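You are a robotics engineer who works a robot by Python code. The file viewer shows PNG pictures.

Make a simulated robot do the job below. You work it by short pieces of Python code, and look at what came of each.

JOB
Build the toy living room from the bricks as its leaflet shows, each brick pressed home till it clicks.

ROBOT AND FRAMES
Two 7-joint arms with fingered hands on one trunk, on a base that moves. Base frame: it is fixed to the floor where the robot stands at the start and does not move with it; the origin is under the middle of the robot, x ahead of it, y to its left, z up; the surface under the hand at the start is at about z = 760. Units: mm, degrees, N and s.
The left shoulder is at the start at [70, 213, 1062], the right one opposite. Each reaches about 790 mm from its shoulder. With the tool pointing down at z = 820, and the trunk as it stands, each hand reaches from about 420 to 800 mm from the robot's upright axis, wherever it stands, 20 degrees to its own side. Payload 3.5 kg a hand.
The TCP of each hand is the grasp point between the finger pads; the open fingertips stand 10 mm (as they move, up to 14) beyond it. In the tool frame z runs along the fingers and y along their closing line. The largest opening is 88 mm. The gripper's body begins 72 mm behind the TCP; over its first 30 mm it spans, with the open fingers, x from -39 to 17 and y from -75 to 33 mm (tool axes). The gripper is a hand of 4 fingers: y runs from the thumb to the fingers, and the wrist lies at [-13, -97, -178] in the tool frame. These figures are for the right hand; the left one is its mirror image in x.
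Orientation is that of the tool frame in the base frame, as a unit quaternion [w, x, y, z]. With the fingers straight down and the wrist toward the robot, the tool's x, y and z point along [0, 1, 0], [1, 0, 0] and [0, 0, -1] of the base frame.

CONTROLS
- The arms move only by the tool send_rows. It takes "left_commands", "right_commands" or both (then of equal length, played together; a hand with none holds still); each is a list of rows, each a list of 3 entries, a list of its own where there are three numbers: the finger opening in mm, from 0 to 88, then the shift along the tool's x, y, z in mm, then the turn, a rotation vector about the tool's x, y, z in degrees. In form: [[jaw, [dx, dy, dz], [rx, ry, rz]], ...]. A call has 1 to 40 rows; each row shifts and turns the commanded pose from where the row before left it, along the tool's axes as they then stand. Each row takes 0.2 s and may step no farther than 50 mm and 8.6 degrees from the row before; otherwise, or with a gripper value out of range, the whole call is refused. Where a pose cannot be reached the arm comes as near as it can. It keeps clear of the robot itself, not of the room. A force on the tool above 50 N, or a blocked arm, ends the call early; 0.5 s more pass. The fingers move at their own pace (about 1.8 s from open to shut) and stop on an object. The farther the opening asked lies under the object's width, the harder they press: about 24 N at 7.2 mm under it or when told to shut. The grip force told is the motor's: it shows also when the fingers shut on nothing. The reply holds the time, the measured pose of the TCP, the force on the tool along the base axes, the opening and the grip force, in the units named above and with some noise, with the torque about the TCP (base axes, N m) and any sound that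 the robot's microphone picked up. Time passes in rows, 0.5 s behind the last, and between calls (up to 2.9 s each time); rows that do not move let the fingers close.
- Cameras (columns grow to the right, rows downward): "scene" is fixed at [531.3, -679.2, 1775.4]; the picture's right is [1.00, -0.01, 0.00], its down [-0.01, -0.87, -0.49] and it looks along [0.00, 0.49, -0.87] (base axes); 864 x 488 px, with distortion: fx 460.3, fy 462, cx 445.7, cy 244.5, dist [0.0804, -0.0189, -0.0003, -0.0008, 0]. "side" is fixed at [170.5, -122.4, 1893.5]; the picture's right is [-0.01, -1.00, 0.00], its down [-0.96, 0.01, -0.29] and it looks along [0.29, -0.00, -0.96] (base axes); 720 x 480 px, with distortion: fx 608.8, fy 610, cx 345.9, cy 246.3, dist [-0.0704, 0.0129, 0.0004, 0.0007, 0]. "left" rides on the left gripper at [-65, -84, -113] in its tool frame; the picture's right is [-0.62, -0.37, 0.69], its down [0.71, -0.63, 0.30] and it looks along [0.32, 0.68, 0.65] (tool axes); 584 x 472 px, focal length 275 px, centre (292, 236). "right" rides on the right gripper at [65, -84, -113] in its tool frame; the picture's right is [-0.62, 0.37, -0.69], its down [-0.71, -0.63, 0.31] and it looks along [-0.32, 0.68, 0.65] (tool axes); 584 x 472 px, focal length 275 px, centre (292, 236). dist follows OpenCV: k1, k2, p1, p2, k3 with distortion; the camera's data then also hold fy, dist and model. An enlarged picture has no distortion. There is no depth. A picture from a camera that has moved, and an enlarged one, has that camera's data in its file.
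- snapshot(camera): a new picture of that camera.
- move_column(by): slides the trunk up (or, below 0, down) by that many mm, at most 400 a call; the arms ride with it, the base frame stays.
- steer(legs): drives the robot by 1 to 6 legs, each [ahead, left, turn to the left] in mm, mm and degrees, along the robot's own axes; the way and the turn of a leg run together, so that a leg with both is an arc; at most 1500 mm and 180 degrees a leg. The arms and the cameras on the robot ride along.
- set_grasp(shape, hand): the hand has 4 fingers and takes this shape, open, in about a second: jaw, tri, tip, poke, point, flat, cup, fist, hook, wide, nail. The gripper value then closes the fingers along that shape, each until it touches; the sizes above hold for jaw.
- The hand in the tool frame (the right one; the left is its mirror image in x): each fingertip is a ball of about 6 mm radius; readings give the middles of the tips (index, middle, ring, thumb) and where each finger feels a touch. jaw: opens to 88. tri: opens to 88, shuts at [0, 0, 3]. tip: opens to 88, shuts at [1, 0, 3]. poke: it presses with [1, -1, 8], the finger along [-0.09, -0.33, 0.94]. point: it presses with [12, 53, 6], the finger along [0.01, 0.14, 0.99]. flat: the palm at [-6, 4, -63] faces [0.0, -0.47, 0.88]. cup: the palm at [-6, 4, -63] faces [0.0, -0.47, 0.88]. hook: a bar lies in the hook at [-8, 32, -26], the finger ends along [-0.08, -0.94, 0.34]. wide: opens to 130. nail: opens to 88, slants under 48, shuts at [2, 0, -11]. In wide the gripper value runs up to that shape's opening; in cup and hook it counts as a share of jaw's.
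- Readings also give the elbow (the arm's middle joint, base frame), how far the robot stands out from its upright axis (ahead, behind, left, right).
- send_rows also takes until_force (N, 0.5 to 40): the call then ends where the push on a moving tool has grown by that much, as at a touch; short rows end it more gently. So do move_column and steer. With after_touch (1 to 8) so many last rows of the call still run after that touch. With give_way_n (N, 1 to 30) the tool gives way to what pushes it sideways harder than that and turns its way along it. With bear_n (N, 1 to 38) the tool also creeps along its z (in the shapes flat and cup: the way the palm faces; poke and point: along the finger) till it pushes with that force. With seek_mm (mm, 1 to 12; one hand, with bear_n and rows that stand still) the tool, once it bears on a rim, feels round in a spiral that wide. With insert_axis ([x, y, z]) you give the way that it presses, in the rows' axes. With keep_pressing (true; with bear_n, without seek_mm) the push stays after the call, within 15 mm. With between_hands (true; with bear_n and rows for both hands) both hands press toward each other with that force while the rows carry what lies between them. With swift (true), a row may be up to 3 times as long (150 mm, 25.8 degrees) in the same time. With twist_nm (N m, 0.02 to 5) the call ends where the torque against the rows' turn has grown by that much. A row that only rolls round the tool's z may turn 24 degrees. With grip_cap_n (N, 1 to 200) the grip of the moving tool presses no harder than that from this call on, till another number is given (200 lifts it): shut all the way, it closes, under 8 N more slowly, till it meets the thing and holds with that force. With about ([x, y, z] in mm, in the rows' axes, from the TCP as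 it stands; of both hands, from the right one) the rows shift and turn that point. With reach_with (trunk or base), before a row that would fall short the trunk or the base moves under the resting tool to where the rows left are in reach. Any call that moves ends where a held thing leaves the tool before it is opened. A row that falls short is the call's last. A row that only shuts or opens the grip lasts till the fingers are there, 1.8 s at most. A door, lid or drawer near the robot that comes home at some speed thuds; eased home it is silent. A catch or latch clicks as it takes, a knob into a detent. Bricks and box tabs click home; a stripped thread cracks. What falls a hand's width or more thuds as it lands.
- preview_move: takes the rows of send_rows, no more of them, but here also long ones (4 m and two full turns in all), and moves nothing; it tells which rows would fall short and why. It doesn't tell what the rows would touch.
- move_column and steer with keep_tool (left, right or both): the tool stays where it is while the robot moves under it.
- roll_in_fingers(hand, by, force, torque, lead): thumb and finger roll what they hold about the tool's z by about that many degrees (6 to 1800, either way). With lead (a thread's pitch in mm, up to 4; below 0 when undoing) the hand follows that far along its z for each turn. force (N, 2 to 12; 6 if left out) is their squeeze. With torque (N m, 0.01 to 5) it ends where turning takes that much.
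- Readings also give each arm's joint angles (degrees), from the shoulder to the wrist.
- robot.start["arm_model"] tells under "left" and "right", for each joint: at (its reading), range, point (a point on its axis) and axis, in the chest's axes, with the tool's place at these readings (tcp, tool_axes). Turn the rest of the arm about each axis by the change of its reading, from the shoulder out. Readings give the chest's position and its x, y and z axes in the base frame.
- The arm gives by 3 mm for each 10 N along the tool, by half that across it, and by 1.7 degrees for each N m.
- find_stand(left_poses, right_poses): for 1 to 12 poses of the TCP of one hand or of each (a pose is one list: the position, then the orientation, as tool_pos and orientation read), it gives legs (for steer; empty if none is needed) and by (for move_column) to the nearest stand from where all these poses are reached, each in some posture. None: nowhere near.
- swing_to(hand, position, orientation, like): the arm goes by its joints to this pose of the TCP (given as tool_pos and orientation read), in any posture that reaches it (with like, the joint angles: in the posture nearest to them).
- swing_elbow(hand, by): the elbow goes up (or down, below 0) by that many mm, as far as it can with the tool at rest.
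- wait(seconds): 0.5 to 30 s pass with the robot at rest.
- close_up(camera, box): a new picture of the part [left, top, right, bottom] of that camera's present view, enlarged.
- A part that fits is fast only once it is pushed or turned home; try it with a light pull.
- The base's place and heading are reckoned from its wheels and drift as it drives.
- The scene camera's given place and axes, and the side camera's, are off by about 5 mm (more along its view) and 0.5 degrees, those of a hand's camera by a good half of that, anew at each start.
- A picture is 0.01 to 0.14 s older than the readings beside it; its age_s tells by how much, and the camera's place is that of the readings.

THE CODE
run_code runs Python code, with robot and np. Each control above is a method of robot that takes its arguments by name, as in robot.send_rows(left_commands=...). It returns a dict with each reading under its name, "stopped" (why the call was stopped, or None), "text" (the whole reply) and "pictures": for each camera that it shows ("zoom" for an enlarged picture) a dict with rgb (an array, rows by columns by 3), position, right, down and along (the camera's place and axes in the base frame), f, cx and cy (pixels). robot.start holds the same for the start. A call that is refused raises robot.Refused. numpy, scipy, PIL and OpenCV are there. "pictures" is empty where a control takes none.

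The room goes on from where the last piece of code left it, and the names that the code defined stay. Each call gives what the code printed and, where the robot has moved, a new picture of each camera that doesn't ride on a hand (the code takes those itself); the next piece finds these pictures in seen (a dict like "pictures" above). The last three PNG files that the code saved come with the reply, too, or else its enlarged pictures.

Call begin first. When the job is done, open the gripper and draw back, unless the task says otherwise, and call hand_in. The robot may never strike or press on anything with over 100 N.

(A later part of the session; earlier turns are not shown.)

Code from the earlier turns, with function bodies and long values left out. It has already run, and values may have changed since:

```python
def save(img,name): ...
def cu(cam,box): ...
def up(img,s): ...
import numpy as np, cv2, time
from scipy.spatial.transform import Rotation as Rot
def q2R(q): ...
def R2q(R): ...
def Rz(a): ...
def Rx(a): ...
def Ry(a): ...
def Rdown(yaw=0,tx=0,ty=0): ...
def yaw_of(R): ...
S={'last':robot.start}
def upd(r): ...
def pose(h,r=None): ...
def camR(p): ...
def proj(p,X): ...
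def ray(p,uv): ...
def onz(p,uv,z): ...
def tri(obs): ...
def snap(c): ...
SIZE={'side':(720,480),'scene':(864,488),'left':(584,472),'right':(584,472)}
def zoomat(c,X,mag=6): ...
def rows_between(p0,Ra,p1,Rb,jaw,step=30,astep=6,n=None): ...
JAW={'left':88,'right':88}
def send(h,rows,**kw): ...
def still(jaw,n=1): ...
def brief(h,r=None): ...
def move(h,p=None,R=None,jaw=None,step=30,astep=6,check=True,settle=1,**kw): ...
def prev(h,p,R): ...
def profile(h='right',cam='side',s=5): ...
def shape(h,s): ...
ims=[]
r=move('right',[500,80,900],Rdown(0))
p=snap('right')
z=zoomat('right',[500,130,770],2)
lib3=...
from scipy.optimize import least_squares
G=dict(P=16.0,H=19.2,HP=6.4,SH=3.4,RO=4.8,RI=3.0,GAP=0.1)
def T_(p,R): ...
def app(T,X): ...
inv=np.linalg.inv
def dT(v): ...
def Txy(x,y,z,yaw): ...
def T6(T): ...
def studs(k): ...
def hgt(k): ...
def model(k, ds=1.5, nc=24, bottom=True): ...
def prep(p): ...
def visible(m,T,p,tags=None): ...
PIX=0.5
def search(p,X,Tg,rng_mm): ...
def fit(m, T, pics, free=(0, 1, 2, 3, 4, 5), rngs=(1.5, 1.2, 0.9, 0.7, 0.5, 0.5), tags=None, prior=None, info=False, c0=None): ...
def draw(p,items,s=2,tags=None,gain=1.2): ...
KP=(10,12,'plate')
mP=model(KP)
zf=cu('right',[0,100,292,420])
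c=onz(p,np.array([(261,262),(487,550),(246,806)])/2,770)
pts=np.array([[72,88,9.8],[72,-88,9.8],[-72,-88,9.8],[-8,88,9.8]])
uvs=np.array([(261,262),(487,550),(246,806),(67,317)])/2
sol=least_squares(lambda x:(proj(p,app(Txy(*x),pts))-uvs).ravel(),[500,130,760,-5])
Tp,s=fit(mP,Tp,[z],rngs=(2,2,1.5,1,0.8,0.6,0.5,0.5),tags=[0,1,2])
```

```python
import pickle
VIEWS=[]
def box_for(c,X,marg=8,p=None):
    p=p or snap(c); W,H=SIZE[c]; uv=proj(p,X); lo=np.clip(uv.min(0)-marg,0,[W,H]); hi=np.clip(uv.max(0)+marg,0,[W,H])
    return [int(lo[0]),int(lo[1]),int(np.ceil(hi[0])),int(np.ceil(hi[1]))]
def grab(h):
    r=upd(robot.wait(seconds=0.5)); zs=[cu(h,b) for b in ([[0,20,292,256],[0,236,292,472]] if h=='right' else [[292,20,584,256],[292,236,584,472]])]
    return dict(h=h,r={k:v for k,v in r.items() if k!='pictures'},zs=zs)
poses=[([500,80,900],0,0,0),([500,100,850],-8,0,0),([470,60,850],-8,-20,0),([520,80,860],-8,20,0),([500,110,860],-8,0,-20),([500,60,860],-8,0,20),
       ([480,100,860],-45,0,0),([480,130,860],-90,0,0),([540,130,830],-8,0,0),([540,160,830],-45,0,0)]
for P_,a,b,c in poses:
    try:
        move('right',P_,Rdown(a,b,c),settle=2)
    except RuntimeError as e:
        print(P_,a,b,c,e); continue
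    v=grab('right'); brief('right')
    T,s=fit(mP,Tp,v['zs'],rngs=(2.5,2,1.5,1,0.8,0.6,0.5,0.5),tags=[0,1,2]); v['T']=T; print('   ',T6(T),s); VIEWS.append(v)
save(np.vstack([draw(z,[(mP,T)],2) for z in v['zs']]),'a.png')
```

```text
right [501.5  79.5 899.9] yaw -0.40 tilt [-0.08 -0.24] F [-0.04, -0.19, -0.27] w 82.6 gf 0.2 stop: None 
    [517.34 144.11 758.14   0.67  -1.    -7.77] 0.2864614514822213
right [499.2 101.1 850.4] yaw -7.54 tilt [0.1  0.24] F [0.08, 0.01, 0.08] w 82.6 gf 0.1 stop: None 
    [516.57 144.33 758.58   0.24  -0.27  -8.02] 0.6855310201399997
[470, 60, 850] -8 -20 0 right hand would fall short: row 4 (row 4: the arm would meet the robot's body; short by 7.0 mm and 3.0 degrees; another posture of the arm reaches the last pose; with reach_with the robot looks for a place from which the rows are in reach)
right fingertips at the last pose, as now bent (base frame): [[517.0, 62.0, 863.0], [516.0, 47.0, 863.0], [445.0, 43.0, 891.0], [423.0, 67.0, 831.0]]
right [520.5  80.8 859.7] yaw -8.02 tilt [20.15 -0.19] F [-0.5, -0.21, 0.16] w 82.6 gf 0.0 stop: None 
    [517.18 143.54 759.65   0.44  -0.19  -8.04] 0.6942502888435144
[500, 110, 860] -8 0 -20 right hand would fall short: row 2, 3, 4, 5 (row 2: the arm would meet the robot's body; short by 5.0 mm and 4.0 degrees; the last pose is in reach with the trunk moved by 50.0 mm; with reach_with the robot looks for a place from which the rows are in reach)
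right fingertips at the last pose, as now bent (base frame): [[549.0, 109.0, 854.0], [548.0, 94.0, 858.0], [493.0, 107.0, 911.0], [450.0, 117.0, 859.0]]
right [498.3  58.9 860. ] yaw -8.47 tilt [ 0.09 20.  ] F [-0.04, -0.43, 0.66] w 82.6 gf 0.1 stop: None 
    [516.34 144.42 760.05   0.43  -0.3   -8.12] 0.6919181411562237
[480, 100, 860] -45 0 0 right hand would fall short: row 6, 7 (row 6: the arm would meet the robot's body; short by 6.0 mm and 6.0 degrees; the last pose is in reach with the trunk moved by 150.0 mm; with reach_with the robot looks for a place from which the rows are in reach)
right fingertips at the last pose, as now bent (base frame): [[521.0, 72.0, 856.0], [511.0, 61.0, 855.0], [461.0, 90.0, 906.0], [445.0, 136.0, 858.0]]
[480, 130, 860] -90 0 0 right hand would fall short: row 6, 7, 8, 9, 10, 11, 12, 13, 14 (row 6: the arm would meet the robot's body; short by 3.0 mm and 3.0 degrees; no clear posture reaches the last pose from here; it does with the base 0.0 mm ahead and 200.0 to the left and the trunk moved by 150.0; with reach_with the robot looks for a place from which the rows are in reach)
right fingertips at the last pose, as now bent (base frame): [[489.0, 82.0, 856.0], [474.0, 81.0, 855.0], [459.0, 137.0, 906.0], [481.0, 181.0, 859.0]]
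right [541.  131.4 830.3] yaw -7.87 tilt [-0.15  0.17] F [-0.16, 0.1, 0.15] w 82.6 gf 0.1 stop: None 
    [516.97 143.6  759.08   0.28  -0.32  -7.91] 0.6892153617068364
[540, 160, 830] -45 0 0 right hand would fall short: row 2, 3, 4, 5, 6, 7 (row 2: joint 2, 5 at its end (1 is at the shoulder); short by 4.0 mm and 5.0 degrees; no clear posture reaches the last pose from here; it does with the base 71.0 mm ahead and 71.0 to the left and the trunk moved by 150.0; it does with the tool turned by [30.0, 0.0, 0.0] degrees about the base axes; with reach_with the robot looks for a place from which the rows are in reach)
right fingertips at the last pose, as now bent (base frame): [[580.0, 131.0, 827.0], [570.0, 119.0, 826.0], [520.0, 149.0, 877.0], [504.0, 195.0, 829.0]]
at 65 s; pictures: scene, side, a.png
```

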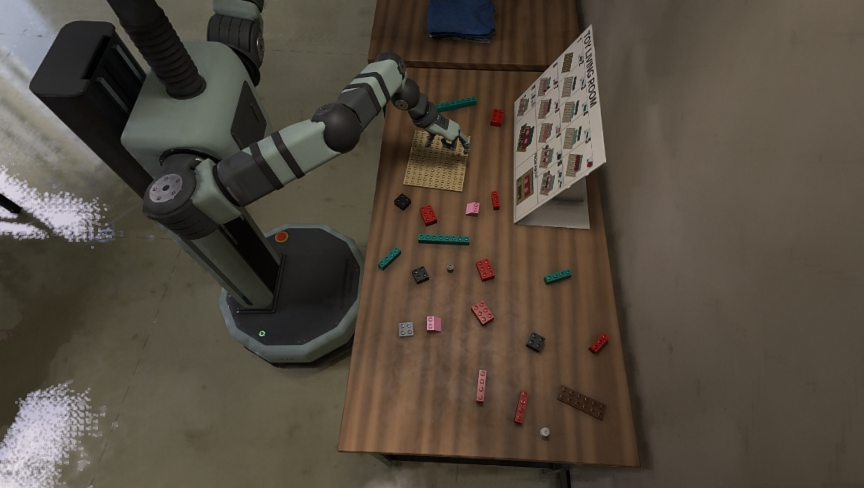

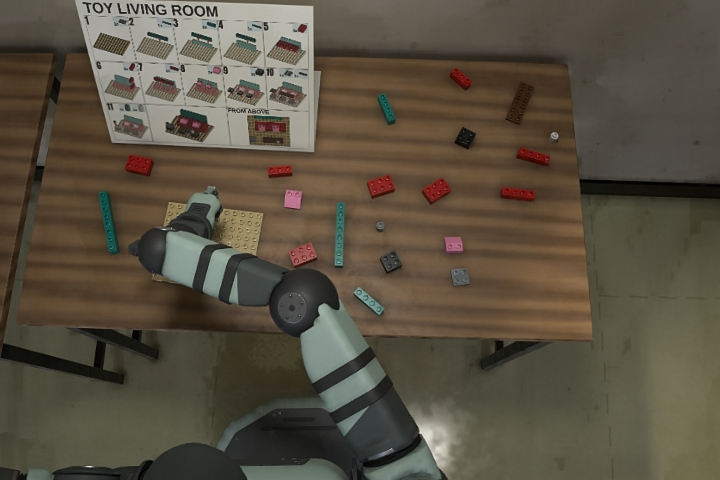

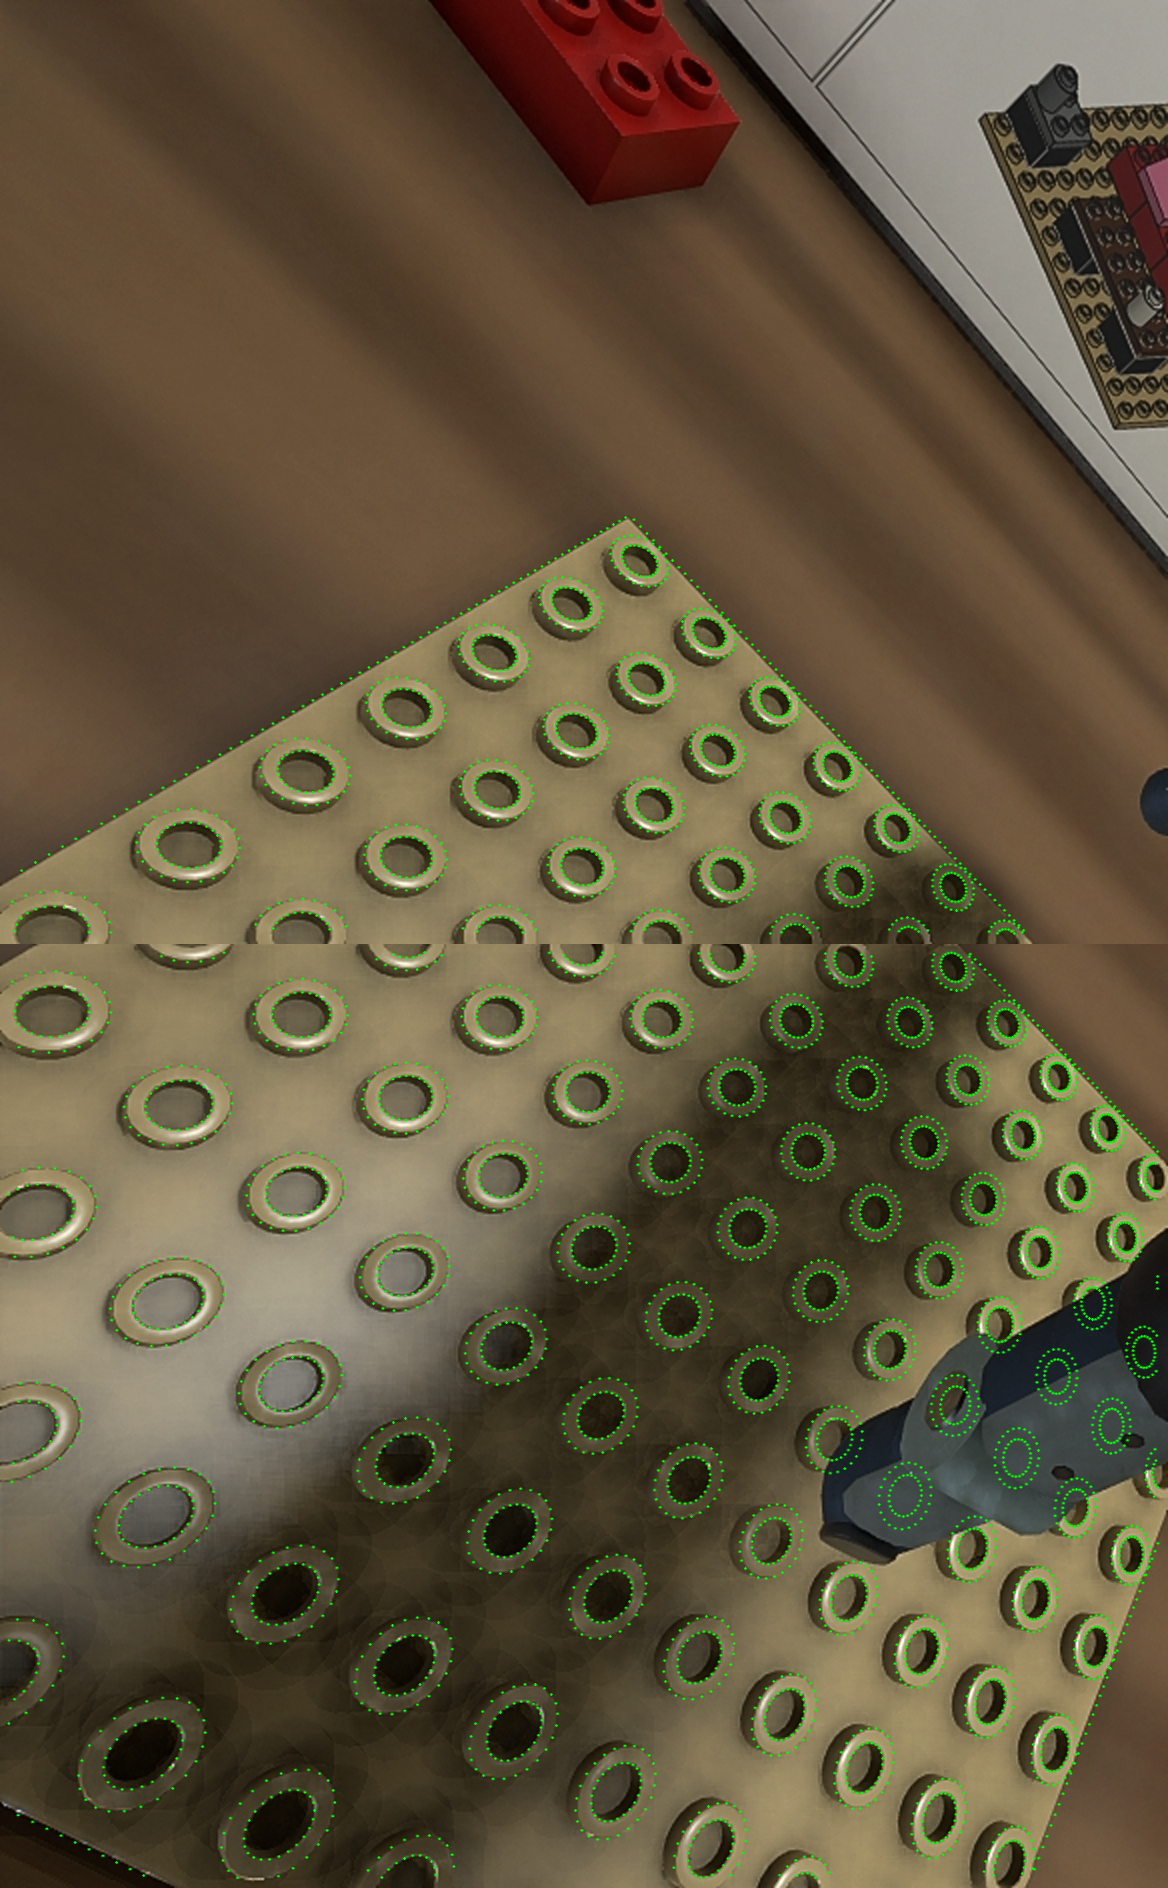

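```python
def fit_dims(k,views,names,tags,rg=0.8,iters=3):
    for it in range(iters):
        m=model(k); dm=[]
        for nme in names:
            G[nme]+=1e-3; dm.append((model(k)['P']-m['P'])/1e-3); G[nme]-=1e-3
        D=[]
        for i,(T,pics) in enumerate(views):
            for p in pics:
                v=visible(m,T,p,tags)
                if v.sum()<3: continue
                q,n,w,sc=search(p,app(T,m['P'][v]),m['T'][v]@T[:3,:3].T,rg); D.append((i,p,v,q,n,w,sc))
        nn=len(names)
        def res(x):
            Pm=m['P']+sum(d*a for d,a in zip(dm,x[:nn]))
            return np.concatenate([((proj(p,app(views[i][0]@dT(x[nn+6*i:nn+6*i+6]),Pm[v]))-q)*n).sum(1)/sc*np.sqrt(w) for i,p,v,q,n,w,sc in D])
        x=least_squares(res,np.zeros(nn+6*len(views)),loss='cauchy',f_scale=0.12).x
        for nme,a in zip(names,x): G[nme]+=a
        views=[(T@dT(x[nn+6*i:nn+6*i+6]),pics) for i,(T,pics) in enumerate(views)]
        print({n:round(G[n],2) for n in names})
    return views
G0=dict(G)
vs=fit_dims(KP,[(v['T'],v['zs']) for v in VIEWS[1:]],['SH','RO','RI','GAP'],[0,1,2])
for T,_ in vs: print(T6(T))
move('right',[500,0,930],Rdown(0)); brief('right')
move('left',[420,380,1030],Rdown(0)); brief('left')
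r=upd(robot.move_column(by=80)); brief('right')
r=upd(robot.steer(legs=[[0,230,0]])); print(r['text'])
```

```text
{'SH': np.float64(4.03), 'RO': np.float64(4.55), 'RI': np.float64(2.97), 'GAP': np.float64(0.25)}
{'SH': np.float64(4.02), 'RO': np.float64(4.55), 'RI': np.float64(2.97), 'GAP': np.float64(0.25)}
{'SH': np.float64(4.02), 'RO': np.float64(4.55), 'RI': np.float64(2.97), 'GAP': np.float64(0.25)}
[516.58 144.33 757.94   0.22  -0.26  -8.02]
[517.18 143.55 759.11   0.39  -0.14  -8.03]
[516.3  144.37 759.47   0.33  -0.27  -8.13]
[516.98 143.61 758.45   0.31  -0.27  -7.91]
right [501.8   1.2 929.9] yaw -0.08 tilt [ 0.08 -0.08] F [-0.3, 0.9, -0.3] w 82.6 gf 0.0 stop: None ["right joints allow a turn about the tool's z of: [40.0, -200.0]"]
left [ 422.7  378.  1029.8] yaw 0.00 tilt [-0.08 -0.24] F [-1.0, 0.0, -0.1] w 87.7 gf 0.0 stop: None ["left joints allow a turn about the tool's z of: [210.0, 0.0]"]
right [ 500.7    0.3 1007.6] yaw -0.08 tilt [ 0.08 -0.08] F [0.3, 0.6, -0.2] w 82.6 gf 0.0 stop: None 
time_s: 72.2
left_tool_pos: [422.8, 607.8, 1108.3]
left_orientation: [0.0, 0.707, 0.707, 0.0]
left_contact_force: [0.0, 0.2, -0.2]
left_moment: [-0.02, -0.01, 0.0]
left_grip_width: 87.7
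left_grasp_force: 0.1
left_shape: jaw
left_fingertips: [[-4.2, 49.1, 2.8], [9.6, 50.0, 3.3], [23.7, 50.1, -0.6], [0.0, -49.6, 1.2]]
left_joint angles: [170.4, 73.6, 46.4, 115.4, 83.9, -9.4, -52.2]
left_elbow: [108.7, 716.3, 1236.5]
right_tool_pos: [499.5, 230.7, 1009.0]
right_orientation: [0.0, 0.708, 0.707, -0.002]
right_contact_force: [0.5, 0.1, -0.2]
right_moment: [0.0, 0.0, 0.0]
right_grip_width: 82.6
right_grasp_force: 0.0
right_shape: tri
right_fingertips: [[8.9, 49.0, 2.3], [-6.8, 49.4, 3.9], [-20.9, -6.0, -47.7], [0.5, -49.9, 1.5]]
right_joint angles: [127.3, 6.8, 69.2, 103.5, 69.7, 4.6, 5.8]
right_elbow: [313.5, 8.5, 1306.4]
trunk travel left (down, up): [-703.0, 137.0]
robot x, y, heading: [-0.2, 228.2, -0.1]
stands out: [563.0, 265.0, 565.0, 281.0]
chest position: [3.1, 231.1, 1139.8]
chest axes: [[1.0, -0.0008, -0.0026], [0.0008, 1.0, -0.0027], [0.0026, 0.0027, 1.0]]
at 72 s; pictures: scene, side
```

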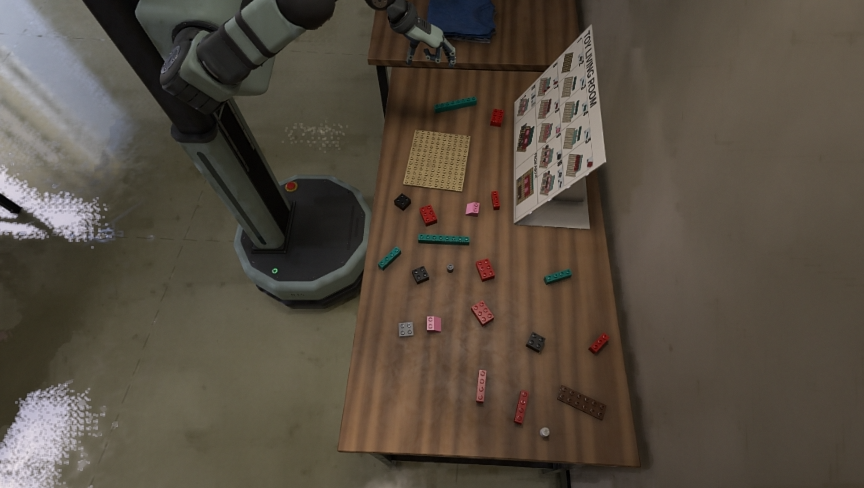

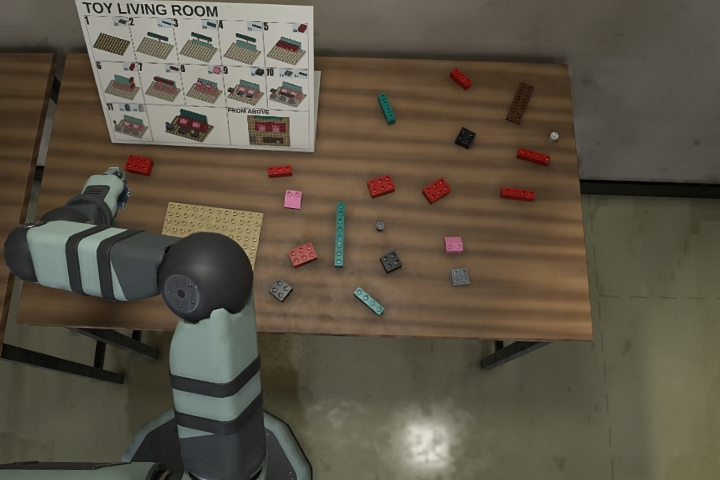

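```python
lib4=r'''
AM=robot.start['arm_model']
def fk(h,q,joints=False):
    a=AM[h]; T=np.eye(4); pts=[]
    for i in range(7):
        ax=np.array(a['axis'][i]); ax=ax/np.linalg.norm(ax); pt=np.array(a['point'][i]); pts.append(app(T,pt))
        R=Rot.from_rotvec(ax*np.radians(q[i]-a['at'][i])).as_matrix(); T=T@T_(pt-R@pt,R)
    Tt=T@T_(a['tcp'],np.array(a['tool_axes']).T)
    return (Tt,np.array(pts)) if joints else Tt
def chestT(r=None):
    r=r or S['last']; return T_(r['chest position'],np.array(r['chest axes']).T)
def iks(h,Tc,n=25,q0=None,seed=0):
    rg=np.array(AM[h]['range']); out=[]; rs=np.random.RandomState(seed)
    for i in range(n):
        s=np.array(q0,float) if (q0 is not None and i==0) else rg[:,0]+(rg[:,1]-rg[:,0])*rs.uniform(0.15,0.85,7)
        s=np.clip(s,rg[:,0]+0.1,rg[:,1]-0.1)
        def f(q):
            T=fk(h,q); return np.r_[T[:3,3]-Tc[:3,3],Rot.from_matrix(Tc[:3,:3].T@T[:3,:3]).as_rotvec()*300]
        so=least_squares(f,s,bounds=(rg[:,0],rg[:,1]),max_nfev=40)
        if so.cost<1: out.append((np.minimum(so.x-rg[:,0],rg[:,1]-so.x).min(),so.x,fk(h,so.x,True)[1][3]))
    return sorted(out,key=lambda o:-o[0])
'''
open('lib4.py','w').write(lib4); exec(lib4)
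r=S['last']; print(chestT()@fk('right',r['right_joint angles']))
np.set_printoptions(precision=0)
for P_,yaw in [([560,140,800],-8),([560,140,800],82),([460,220,800],-8),([530,350,790],-80),([530,350,790],100)]:
    print(P_,yaw)
    for o in iks('right',inv(chestT())@T_(P_,Rdown(yaw)),10)[:4]: print('   %.0f'%o[0],o[1],app(chestT(),o[2]))
np.set_printoptions(precision=2)
```

```text
[[  -0.      1.      0.    497.26]
 [   1.      0.     -0.    231.  ]
 [  -0.      0.     -1.   1010.6 ]
 [   0.      0.      0.      1.  ]]
[560, 140, 800] -8
   35 [101.  12.  50.  91.  49.  26.  -4.] [ 362.  -19. 1179.]
   34 [101.  11.  49.  91.  49.  26.  -3.] [ 362.  -17. 1180.]
   27 [ 93.  17.  63.  89.  57.  33. -12.] [ 360.  -44. 1145.]
   20 [ 84.  21.  79.  88.  64.  40. -21.] [ 353.  -63. 1104.]
[560, 140, 800] 82
   48 [  90.   25.   61.   67.   29.  -31. -114.] [ 348.  -83. 1129.]
   34 [103.  11.  17.  69. -21. -32. -78.] [ 360.  -31. 1178.]
   33 [103.  10.  14.  68. -25. -32. -74.] [ 361.  -25. 1179.]
   24 [102.   1.  -5.  63. -47. -25. -58.] [ 365.   11. 1174.]
[460, 220, 800] -8
   17 [  38.   16.  107.  107.  -35.   98. -135.] [257. -37. 917.]
   12 [110. -11.  44. 105.  56.  25.  32.] [ 347.   95. 1216.]
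   8 [ 25.   7. 139. 107.  42.  99. -90.] [216.   0. 883.]
   8 [ 94.   2.  64. 102.  76.  36.  21.] [ 366.   37. 1148.]
[530, 350, 790] -80
[530, 350, 790] 100
   11 [  87.  -12.   48.   40.   16.  -45. -102.] [ 353.  100. 1106.]
   11 [  85.  -12.   56.   36.   28.  -44. -113.] [ 351.  105. 1098.]
at 72 s; pictures: none, as the robot has not moved
```

```python
G.update(SH=4.0,RO=4.55,RI=2.97,GAP=0.25); mP=model(KP)
lib5=r'''
def gradim(p,sig):
    key='g%.1f'%sig
    if key not in p:
        im=cv2.GaussianBlur(prep(p),(0,0),0.5); gx=cv2.Sobel(im,cv2.CV_32F,1,0,scale=1/8); gy=cv2.Sobel(im,cv2.CV_32F,0,1,scale=1/8)
        a=(gx*gx).sum(2); b=(gx*gy).sum(2); c=(gy*gy).sum(2); mag=np.sqrt(a+c)+1e-6
        w=np.clip((mag-1.5)/6,0,1)/(mag*mag)
        p[key]=cv2.GaussianBlur(np.stack([(a-c)*w,2*b*w],-1).astype(np.float32),(0,0),sig)
    return p[key]
def coarse(m,T,pics,rxy=6,ryaw=0,sxy=0.75,syaw=3,tags=None,rz=0,sz=1.5):
    best=(-1e9,T); g=np.arange(-rxy,rxy+1e-6,sxy); gz=np.arange(-rz,rz+1e-6,sz) if rz else [0]
    Dg=np.array(np.meshgrid(g,g,gz)).reshape(3,-1).T
    for a in (np.arange(-ryaw,ryaw+1e-6,syaw) if ryaw else [0]):
        Ta=T@T_([0,0,0],Rz(a)); sc=np.zeros(len(Dg)); cnt=0
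        for p in pics:
            v=np.where(visible(m,Ta,p,tags))[0]
            if len(v)<5: continue
            v=v[::max(1,len(v)//400)]
            X=app(Ta,m['P'][v]); uv=proj(p,X); t=proj(p,X+0.2*m['T'][v]@Ta[:3,:3].T)-uv; th=2*np.arctan2(t[:,0],-t[:,1])
            s=p['f']/((X.mean(0)-p['position'])@p['along']); gi=gradim(p,max(0.6,round(s*sxy*0.6,1)))
            q=(proj(p,X[None]+Dg[:,None])-PIX).astype(np.float32)
            val=cv2.remap(gi,q[...,0],q[...,1],cv2.INTER_LINEAR)
            sc+=(val[...,0]*np.cos(th)+val[...,1]*np.sin(th)).sum(1); cnt+=len(v)
        i=sc.argmax()
        if cnt and sc[i]/cnt>best[0]:
            Tb=Ta.copy(); Tb[:3,3]+=Dg[i]; best=(sc[i]/cnt,Tb)
    return best[1],best[0]
'''
open('lib5.py','w').write(lib5); exec(lib5)
# name: kind (long side along Y of the brick frame, slope's studs at +X), pixel in side picture
BR={'t8a':((1,8,'brick'),(108,222)),'t8b':((1,8,'brick'),(340,234)),'t4a':((1,4,'brick'),(369,301)),'t4b':((1,4,'brick'),(386,108)),
'r6a':((3,2,'brick'),(139,164)),'r6b':((3,2,'brick'),(302,254)),'r6c':((3,2,'brick'),(381,186)),'r6d':((3,2,'brick'),(436,190)),
'r3a':((3,1,'brick'),(280,171)),'r3b':((3,1,'brick'),(460,78)),'r4a':((1,4,'brick'),(517,193)),'r4b':((1,4,'brick'),(533,156)),
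'pa':((2,2,'slope'),(293,199)),'pb':((2,2,'slope'),(453,244)),'ka':((2,2,'brick'),(281,290)),'kb':((2,2,'brick'),(390,261)),'kc':((2,2,'brick'),(465,137)),
'gp':((2,2,'plate'),(459,276)),'bp':((2,6,'plate'),(519,103)),'gr':((1,1,'round'),(380,226)),'wr':((1,1,'round'),(554,136))}
MOD={n:model(k) for n,(k,_) in BR.items()}
move('right',[480,420,1080],Rdown(20)) if False else None
sd=snap('side'); WP={}; ZS={}
for n,(k,uv) in BR.items():
    X=onz(sd,np.array(uv,float),760+hgt(k)*0.6); z=zoomat('side',X,6 if k[1]<8 else 5); ZS[n]=z
    T=Txy(X[0],X[1],760,0)
    T,s0=coarse(MOD[n],T,[z],rxy=5,sxy=1,ryaw=0 if k[2]=='round' else 180 if k[2]=='slope' else 90,syaw=3)
    T,s=fit(MOD[n],T,[z],free=(0,1,5) if k[2]!='round' else (0,1)); WP[n]=T; print(n,T6(T),'%.2f %.2f'%(s0,s))
def tile(ims,nc,size):
    ims=[cv2.resize(i,size,interpolation=cv2.INTER_AREA) for i in ims]
    while len(ims)%nc: ims.append(np.zeros_like(ims[0]))
    return np.vstack([np.hstack(ims[i:i+nc]) for i in range(0,len(ims),nc)])
save(tile([draw(ZS[n],[(MOD[n],WP[n])],2)[180:780,420:1020] for n in BR],6,(320,320)),'a.png')
```

```text
t8a [564.06 337.98 760.     0.     0.    -9.19] 0.07 0.12
t8b [ 535.69 -115.9   760.      0.      0.     87.18] 0.70 0.83
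t4a [ 402.63 -169.15  760.      0.      0.    -42.08] 0.69 0.64
t4b [ 808.37 -215.95  760.      0.      0.    -71.58] 0.63 0.86
r6a [689.86 289.8  760.     0.     0.    76.6 ] 0.54 0.82
r6b [495.46 -44.43 760.     0.     0.   -68.46] 0.71 0.82
r6c [ 635.39 -198.75  760.      0.      0.    -72.46] 0.63 0.82
r6d [ 624.45 -308.74  760.      0.      0.    -58.07] 0.59 0.78
r3a [670.79   2.77 760.     0.     0.   -84.94] 0.60 0.77
r3b [ 879.02 -376.01  760.      0.      0.     42.85] 0.58 0.81
r4a [ 615.35 -470.12  760.      0.      0.     -7.95] 0.53 0.82
r4b [ 696.9  -510.74  760.      0.      0.    -17.77] 0.63 0.84
pa [609.75 -24.6  760.     0.     0.    -8.54] 0.60 0.81
pb [ 513.58 -334.9   760.      0.      0.   -179.73] 0.52 0.73
ka [426.75  -3.36 760.     0.     0.    48.93] 0.67 0.57
kb [ 479.71 -212.7   760.      0.      0.     25.18] 0.58 0.79
kc [ 740.   -375.14  760.      0.      0.    -29.64] 0.51 0.76
gp [ 450.14 -344.89  760.      0.      0.    -84.48] 0.62 0.85
bp [ 824.67 -499.19  760.      0.      0.     65.01] 0.48 0.76
gr [ 551.03 -194.72  760.      0.      0.      0.  ] 0.57 0.80
wr [ 739.7  -557.88  760.      0.      0.      0.  ] 0.62 0.79
at 72 s; pictures: a.png
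```

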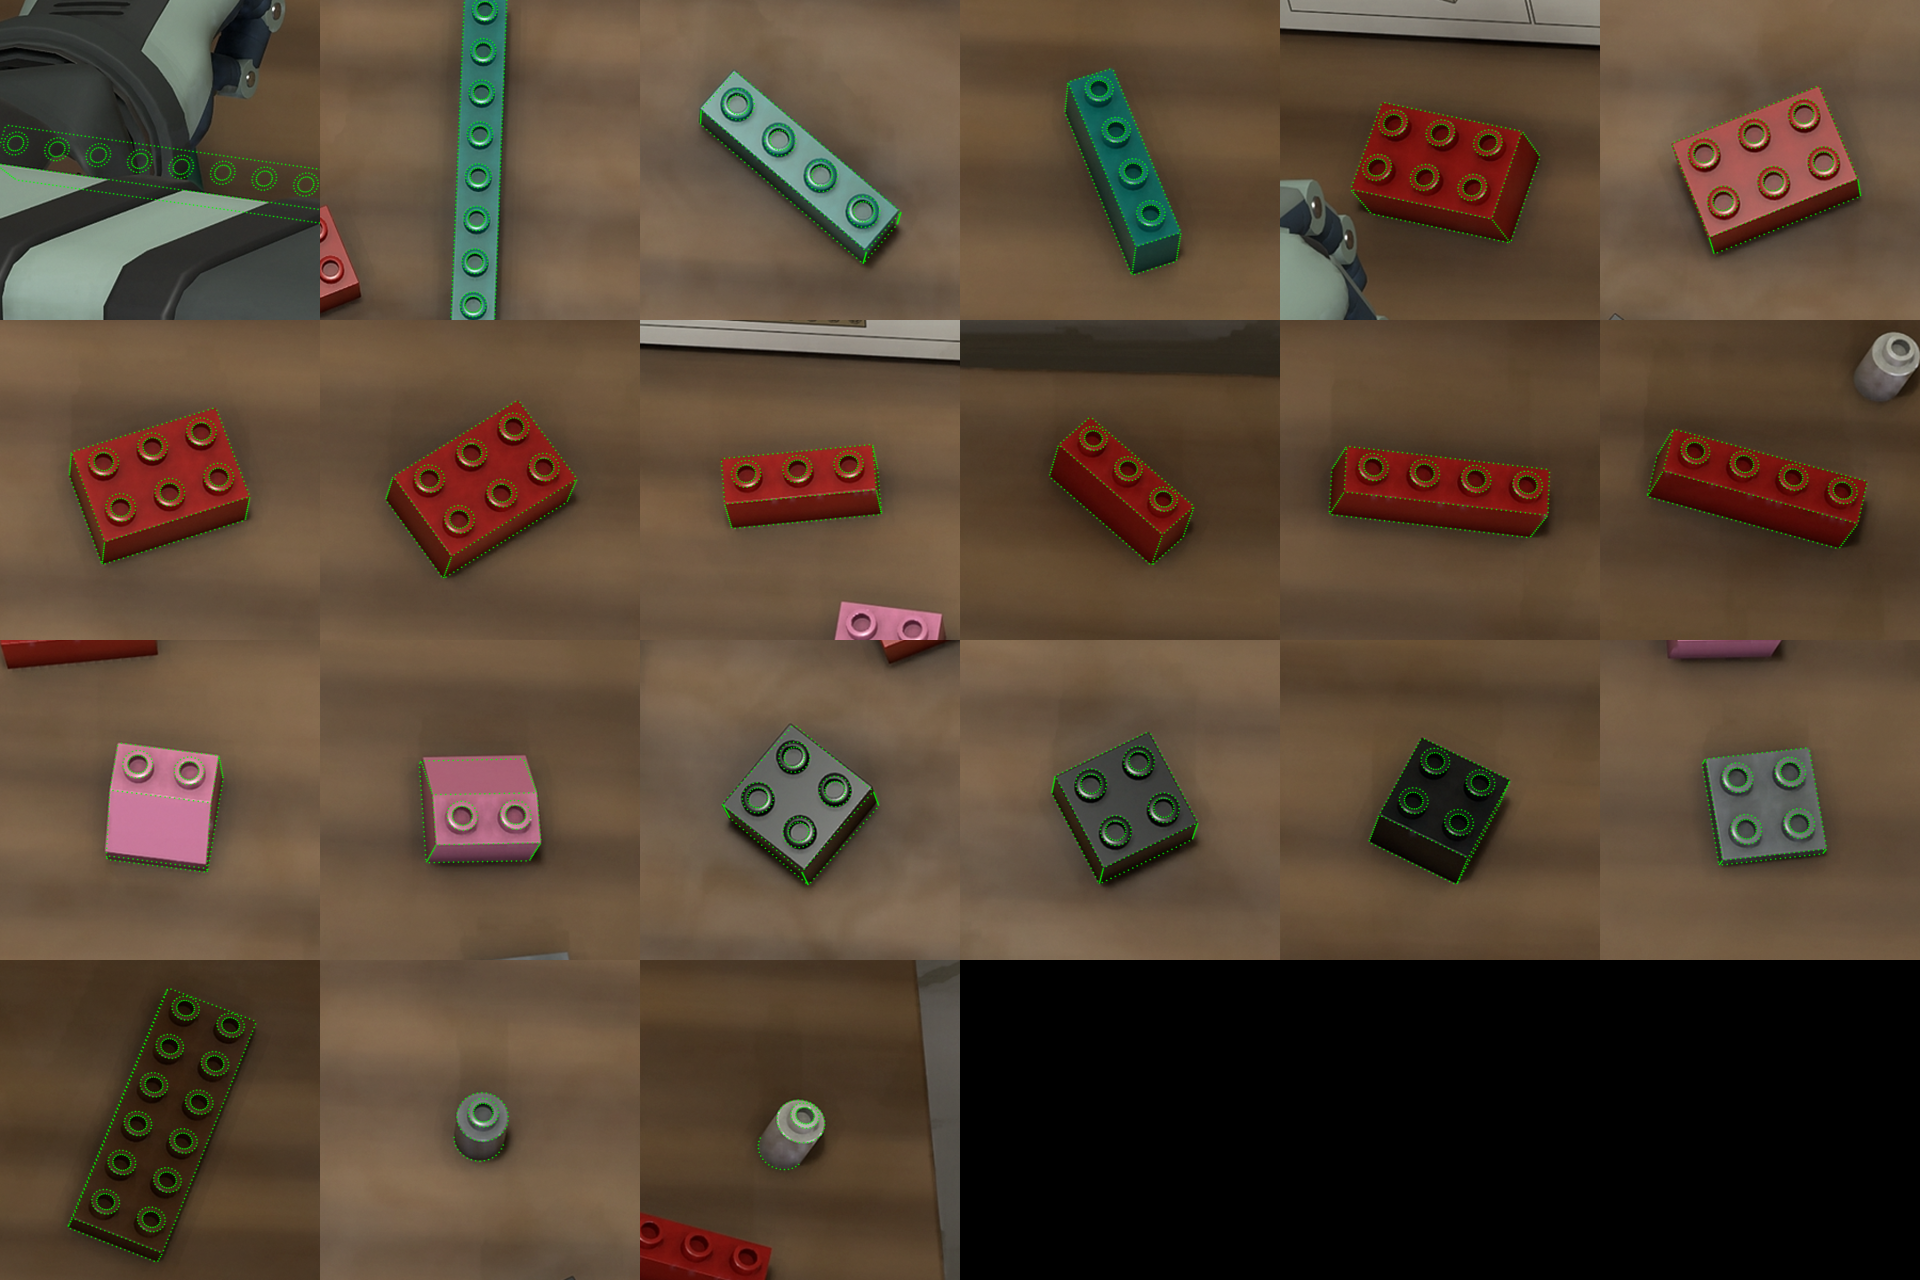

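```python
def locate_plate(pics,T0,rxy=5,rz=3):
    T,s0=coarse(mP,T0,pics,rxy=rxy,sxy=1,ryaw=1,syaw=1,tags=[0,1,2],rz=rz)
    return fit(mP,T,pics,rngs=(1.5,1.2,1,0.8,0.6,0.5,0.5),tags=[0,1,2])
Tp=vs[-1][0]; V2=[]
move('right',[500,100,900],Rdown(-8))
poses=[([520,100,850],-8,0,0),([480,90,860],-8,-20,0),([520,90,860],-8,20,0),([500,130,870],-8,0,-20),([500,70,860],-8,0,20),
       ([500,130,860],-40,0,0),([540,110,850],35,0,0),([560,140,850],82,0,0),([560,120,860],82,-20,0),([560,160,860],82,15,0),([560,170,850],110,0,0)]
for P_,a,b,c in poses:
    try:
        move('right',P_,Rdown(a,b,c),settle=2)
    except RuntimeError as e:
        print(P_,a,b,c,str(e)[:150]); continue
    v=grab('right'); brief('right')
    T,s=locate_plate(v['zs'],Tp); v['T']=T; print('   ',T6(T),'%.2f'%s,v['r']['right_joint angles']); V2.append(v)
```

```text
right [520.8  99.3 850.6] yaw -8.03 tilt [-0.08  0.09] F [0.28, 0.23, 0.2] w 82.6 gf 0.1 stop: None 
    [515.66 140.72 758.24   0.3   -0.2   -8.06] 0.84 [109.5, 22.4, 52.4, 108.6, 56.6, 29.0, 0.6]
right [481.1  90.2 860.6] yaw -8.05 tilt [-19.76  -0.08] F [0.39, -0.02, 0.14] w 82.6 gf 0.0 stop: None 
    [516.53 141.19 757.68   0.07  -0.24  -7.97] 0.85 [109.6, 6.7, 42.0, 125.6, 80.2, 55.1, 47.6]
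right [518.8  91.3 858.6] yaw -8.08 tilt [19.75 -0.09] F [0.26, -0.14, -0.24] w 82.6 gf 0.1 stop: None 
    [516.61 139.9  758.56   0.19  -0.16  -8.09] 0.85 [115.3, 19.1, 45.3, 95.3, 49.7, -3.4, -7.8]
right [499.9 129.9 870.9] yaw -7.76 tilt [  0.11 -20.08] F [0.21, 0.38, 0.28] w 82.6 gf 0.1 stop: None 
    [517.23 140.75 756.7    0.18  -0.25  -7.99] 0.86 [117.7, -5.4, 45.2, 102.7, 68.5, 11.5, 14.4]
right [498.8  68.6 859.2] yaw -8.06 tilt [ 0.02 19.99] F [-0.22, 0.0, -0.03] w 82.6 gf 0.0 stop: None 
    [516.68 139.64 760.31   0.27  -0.28  -8.18] 0.84 [117.2, 42.4, 36.9, 120.0, 23.3, 30.2, -13.9]
right [500.9 130.3 860.6] yaw -40.20 tilt [0.06 0.15] F [-0.17, 0.05, -0.51] w 82.6 gf 0.1 stop: None 
    [519.53 139.64 757.31   0.14  -0.38  -7.96] 0.79 [115.0, -2.0, 47.5, 100.9, 71.4, 7.6, 48.2]
right [540.3 109.3 850.4] yaw 35.08 tilt [-0.26  0.  ] F [0.18, 0.19, 0.28] w 82.6 gf 0.0 stop: None 
    [512.59 138.98 759.05   0.38   0.04  -8.06] 0.83 [118.6, 24.3, 29.2, 103.0, 9.2, 7.6, -51.2]
right [559.3 141.8 849.4] yaw 81.98 tilt [0.13 0.22] F [0.0, -0.07, 0.17] w 82.6 gf 0.3 stop: None 
    [511.61 137.12 758.56   0.38   0.28  -8.04] 0.89 [110.2, 16.2, 25.9, 75.9, -8.8, -34.8, -83.1]
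right [560.3 117.6 860.6] yaw 82.10 tilt [-19.99  -0.12] F [0.21, -0.21, -0.47] w 82.6 gf 0.1 stop: None 
    [510.97 136.45 758.06   0.2    0.22  -7.93] 0.88 [101.5, 30.7, 32.1, 73.6, -24.3, -39.9, -87.2]
right [560.4 161.9 859.1] yaw 82.12 tilt [14.97 -0.11] F [0.05, -0.12, -0.12] w 82.6 gf 0.1 stop: None 
    [511.96 137.38 756.04   1.67   1.18  -7.95] 0.52 [114.1, 3.4, 24.3, 72.5, 2.5, -37.9, -77.7]
right [560.4 169.  850.2] yaw 109.92 tilt [-0.23 -0.04] F [0.14, 0.57, 0.04] w 82.6 gf 0.1 stop: None 
    [514.46 149.72 759.11   0.1    0.27  -8.14] 0.80 [101.8, 7.4, 26.6, 55.0, -15.1, -60.1, -95.9]
at 101 s; pictures: scene, side, 223_zoom.png, 227_zoom.png, 228_zoom.png
```

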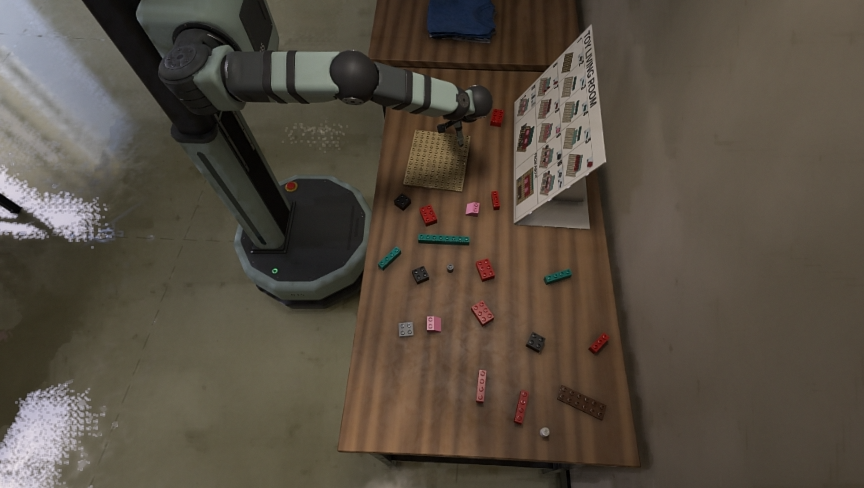

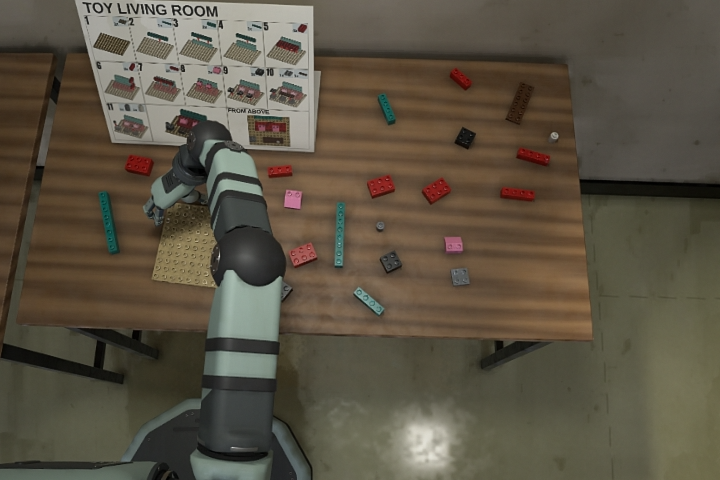

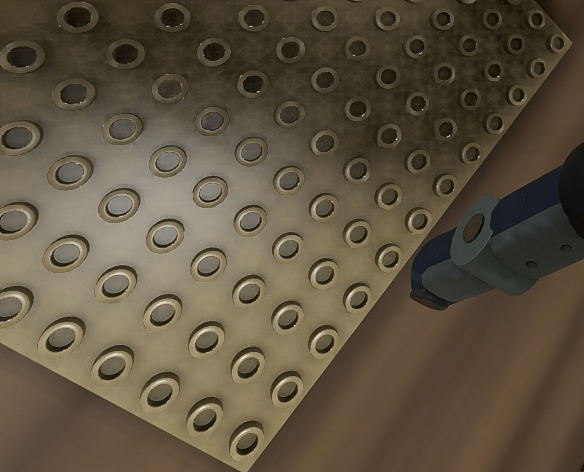

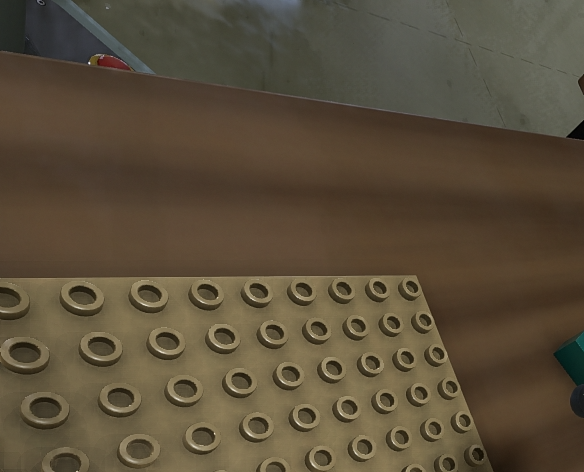

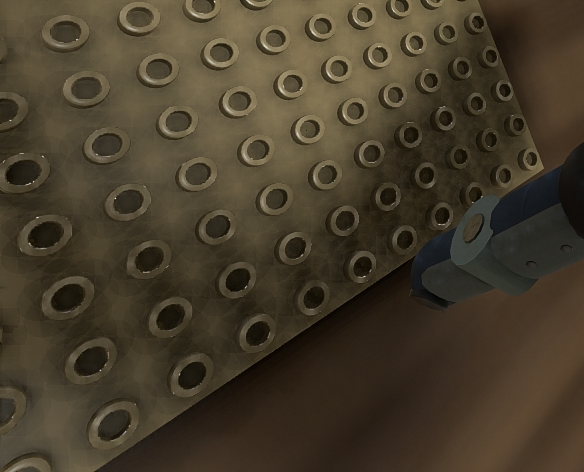

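```python
for i in (-2,-1):
    V2[i]['T'],s=locate_plate(V2[i]['zs'],Txy(511.5,136,758.5,-8)); print(T6(V2[i]['T']),s)
def camT(p):
    R=camR(p).T; U,_,Vt=np.linalg.svd(R); return T_(p['position'],U@Vt)
def toolT(h,r=None): return T_(*pose(h,r))
# nominal camera in tool
Xs=[inv(toolT('right',v['r']))@camT(v['zs'][0]) for v in V2]
Xn=T_(np.mean([x[:3,3] for x in Xs],0),Rot.from_matrix([x[:3,:3] for x in Xs]).mean().as_matrix()); print(Xn, np.std([x[:3,3] for x in Xs],0))
def he_res(x,V):
    E=dT(x[:6]); Tw=Txy(515,140,759,-8)@dT(x[6:12]); out=[]
    for v in V:
        Tt=camT(v['zs'][0])@inv(Xn); D=inv(Tw)@Tt@E@inv(Tt)@v['T']
        out.append(np.r_[D[:3,3],Rot.from_matrix(D[:3,:3]).as_rotvec(degrees=True)*4])
    return np.concatenate(out)
so=least_squares(he_res,np.zeros(12),args=(V2,)); print(so.x); print(so.fun.reshape(-1,6))
```

```text
[511.86 136.7  758.9    0.26   0.39  -8.14] 0.8746104161240361
[512.19 133.88 759.08   0.09   0.27  -8.14] 0.9010925484535272
[[  -0.62   -0.71   -0.32   64.7 ]
 [   0.37   -0.63    0.68  -83.9 ]
 [  -0.69    0.3     0.65 -111.99]
 [   0.      0.      0.      1.  ]] [0.79 0.79 0.78]
[-4.23  0.61  0.76  0.26 -0.25  0.11  1.68 -3.85 -1.51 -0.01  0.02 -0.16]
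[[-0.86  0.04 -0.14  0.21  0.13 -0.03]
 [ 0.2   0.57 -0.63 -0.49  0.01  0.02]
 [-0.2  -0.73 -0.02 -0.29  0.32  0.22]
 [ 0.67  0.13 -0.17 -0.24 -0.27 -0.1 ]
 [ 0.16 -0.43  0.3   0.1  -0.1  -0.14]
 [ 0.51  0.06 -1.07  0.31 -0.19  0.37]
 [-0.57 -0.69  0.65  0.11  0.12 -0.06]
 [-0.02  0.81  0.14  0.5   0.03  0.02]
 [-0.56  0.31 -0.16 -0.19 -0.02  0.16]
 [ 0.35  0.12  0.45  0.02  0.37 -0.08]
 [ 0.32 -0.19  0.65 -0.04 -0.39 -0.37]]
at 101 s; pictures: none, as the robot has not moved
```

```python
print(np.array([x[:3,3] for x in Xs]))
print(np.array([Rot.from_matrix(x[:3,:3]@Xn[:3,:3].T).as_rotvec(degrees=True) for x in Xs]))
def he_res2(x,V):
    E=dT(x[:6]); Tw=Txy(515,140,759,-8)@dT(x[6:12]); out=[]
    for v in V:
        Tt=toolT('right',v['r']); D=inv(Tw)@Tt@E@Xn@inv(camT(v['zs'][0]))@v['T']
        out.append(np.r_[D[:3,3],Rot.from_matrix(D[:3,:3]).as_rotvec(degrees=True)*4])
    return np.concatenate(out)
so2=least_squares(he_res2,np.zeros(12),args=(V2,)); print(so2.x); print(so2.fun.reshape(-1,6))
for i in range(4):
    r=upd(robot.wait(seconds=0.5)); p=snap('right'); p2=snap('right'); print(r['right_tool_pos'],p['position'],p2['position'],p['along'],(inv(toolT('right'))@camT(p))[:3,3])
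```

```text
[[  64.94  -84.12 -112.01]
 [  65.83  -85.32 -110.43]
 [  63.5   -83.12 -112.53]
 [  65.47  -83.7  -111.71]
 [  63.58  -82.12 -113.05]
 [  64.7   -83.47 -111.05]
 [  64.53  -84.08 -112.47]
 [  64.37  -84.71 -111.96]
 [  65.71  -84.05 -111.27]
 [  63.85  -83.99 -112.65]
 [  65.29  -84.25 -112.78]]
[[ 0.13 -0.01  0.01]
 [-0.09 -0.09  0.04]
 [ 0.06 -0.12 -0.07]
 [-0.16  0.02  0.18]
 [-0.01  0.03  0.01]
 [-0.03  0.06 -0.17]
 [ 0.09 -0.06  0.  ]
 [-0.1  -0.1  -0.07]
 [-0.03  0.07  0.  ]
 [-0.04  0.12  0.  ]
 [ 0.2   0.09  0.06]]
[-3.85  0.45 -0.83  0.25 -0.23  0.28  1.28 -3.33  0.15  0.03  0.04 -0.33]
[[ 0.19 -0.23 -0.06  0.18 -0.47  0.01]
 [ 0.63 -0.22  0.94 -0.05  0.27  0.38]
 [ 0.05  0.62 -0.41 -0.22 -0.03 -0.2 ]
 [ 0.33  0.03 -0.25 -0.39  0.24  0.44]
 [-1.3   0.22 -0.35 -0.07  0.07 -0.08]
 [ 0.2  -0.12 -0.19  0.08 -0.1  -0.3 ]
 [-0.4  -0.27  0.21  0.49  0.01 -0.06]
 [-0.68  0.7  -0.05 -0.02  0.47 -0.27]
 [ 0.6  -0.95  0.37 -0.42 -0.    0.15]
 [-0.12 -0.22 -0.29 -0.24 -0.2   0.05]
 [ 0.51  0.43  0.07  0.66 -0.26 -0.13]]
[560.4, 169.0, 850.2] [527.8  67.1 962.7] [527.8  67.1 962.7] [ 0.07  0.75 -0.65] [  65.29  -84.25 -112.88]
[560.4, 169.1, 850.2] [527.8  67.2 962.7] [527.8  67.2 962.7] [ 0.07  0.75 -0.65] [  65.29  -84.25 -112.88]
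[560.4, 169.1, 850.2] [527.8  67.2 962.7] [527.8  67.2 962.7] [ 0.07  0.75 -0.65] [  65.29  -84.25 -112.88]
[560.4, 169.1, 850.2] [527.8  67.2 962.7] [527.8  67.2 962.7] [ 0.07  0.75 -0.65] [  65.29  -84.25 -112.88]
at 103 s; pictures: scene, side
```

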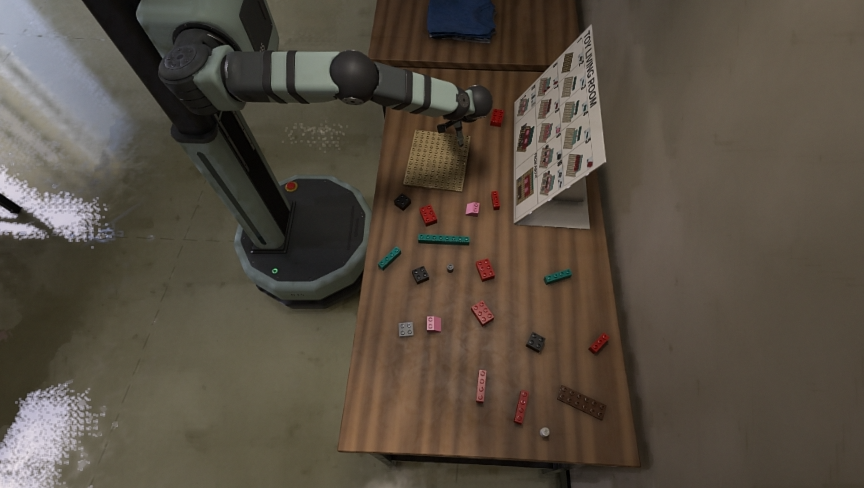

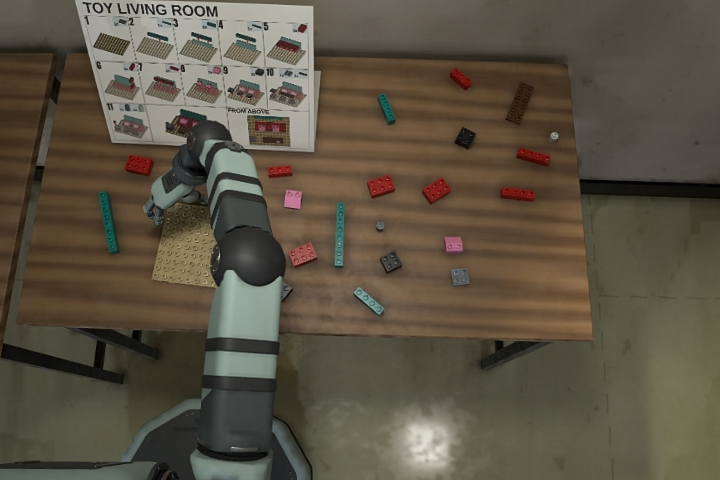

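```python
lib6=r'''
def avgT(Ts): return T_(np.mean([t[:3,3] for t in Ts],0),Rot.from_matrix([t[:3,:3] for t in Ts]).mean().as_matrix())
def setcam(p,T):
    p['position']=T[:3,3].copy(); p['right']=T[:3,0].copy(); p['down']=T[:3,1].copy(); p['along']=T[:3,2].copy(); return p
def est_tool(h,p): return avgT([toolT(h),camT(p)@inv(XN[h])])
def look(h,targets=(),boxes=(),wait=True,marg=8):
    # targets: arrays of world points; one enlarged picture for each
    if wait: upd(robot.wait(seconds=0.5))
    p=snap(h); Tt=est_tool(h,p); Tc=Tt@XC[h]; setcam(p,Tc); out=[]
    bs=list(boxes)
    for X in targets:
        if callable(X): X=X(Tt)
        bs.append(box_for(h,X,marg,p))
    for b in bs:
        if b[2]-b[0]<8 or b[3]-b[1]<8: continue
        w=b[2]-b[0]; hh=b[3]-b[1]
        if w<98 and hh<79:
            cx,cy=(b[0]+b[2])/2,(b[1]+b[3])/2; l=int(np.clip(cx-49,0,584-98)); t=int(np.clip(cy-39,0,472-79)); b=[l,t,l+98,t+79]
        out.append(setcam(cu(h,b),Tc))
    return Tt,p,out
def corners(k,T,pad=0):
    a=k[0]*8+pad;b=k[1]*8+pad
    return app(T,[[sx*a,sy*b,z] for sx in(-1,1) for sy in(-1,1) for z in(0,hgt(k)+4)])
'''
open('lib6.py','w').write(lib6); exec(lib6)
Xn[:3,3]=[65,-84,-113]
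XN={'right':Xn}; 
def he_res3(x,V,h):
    E=dT(x[:6]); Tw=Txy(515,140,759,-8)@dT(x[6:12]); out=[]
    for v in V:
        Tt=avgT([toolT(h,v['r']),camT(v['zs'][0])@inv(XN[h])]); D=inv(Tw)@Tt@E@XN[h]@inv(camT(v['zs'][0]))@v['T']
        out.append(np.r_[D[:3,3],Rot.from_matrix(D[:3,:3]).as_rotvec(degrees=True)*4])
    return np.concatenate(out)
so3=least_squares(he_res3,np.zeros(12),args=(V2,'right')); print(so3.x, so3.fun.reshape(-1,6).std(0))
XC={'right':dT(so3.x[:6])@Xn}; Tp=Txy(515,140,759,-8)@dT(so3.x[6:]); print(T6(Tp))
move('right',[540,100,880],Rdown(87))
move('right',[528,-120,840],Rdown(87),jaw=40,settle=3); brief('right')
T0=WP['t8b'].copy(); T0[:3,3]+=[-8,-3,0]
Tt,p,zs=look('right',[corners(BR['t8b'][0],T0,12)])
T,s0=coarse(MOD['t8b'],T0,zs,rxy=7.5,ryaw=2,syaw=1); T,s=fit(MOD['t8b'],T,zs); print(T6(T),s0,s)
save(draw(zs[0],[(MOD['t8b'],T)],2),'a.png'); save(up(p['rgb'],2),'b.png')
```

```text
[-4.19  0.57  0.47  0.25 -0.24  0.19  1.48 -3.59 -0.68  0.01  0.03 -0.24] [0.37 0.3  0.28 0.24 0.16 0.13]
[515.97 136.24 758.32   0.01   0.03  -8.24]
right [ 527.4 -120.3  840.4] yaw 87.02 tilt [-0.01 -0.23] F [-0.14, 0.01, 0.06] w 38.7 gf 0.1 stop: None ["right joints allow a turn about the tool's z of: [210.0, -130.0]"]
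[ 533.   -120.01  757.64    0.08   -0.34   87.15] 0.44675221688950983 0.6450964592178132
at 108 s; pictures: scene, side, a.png, b.png
```

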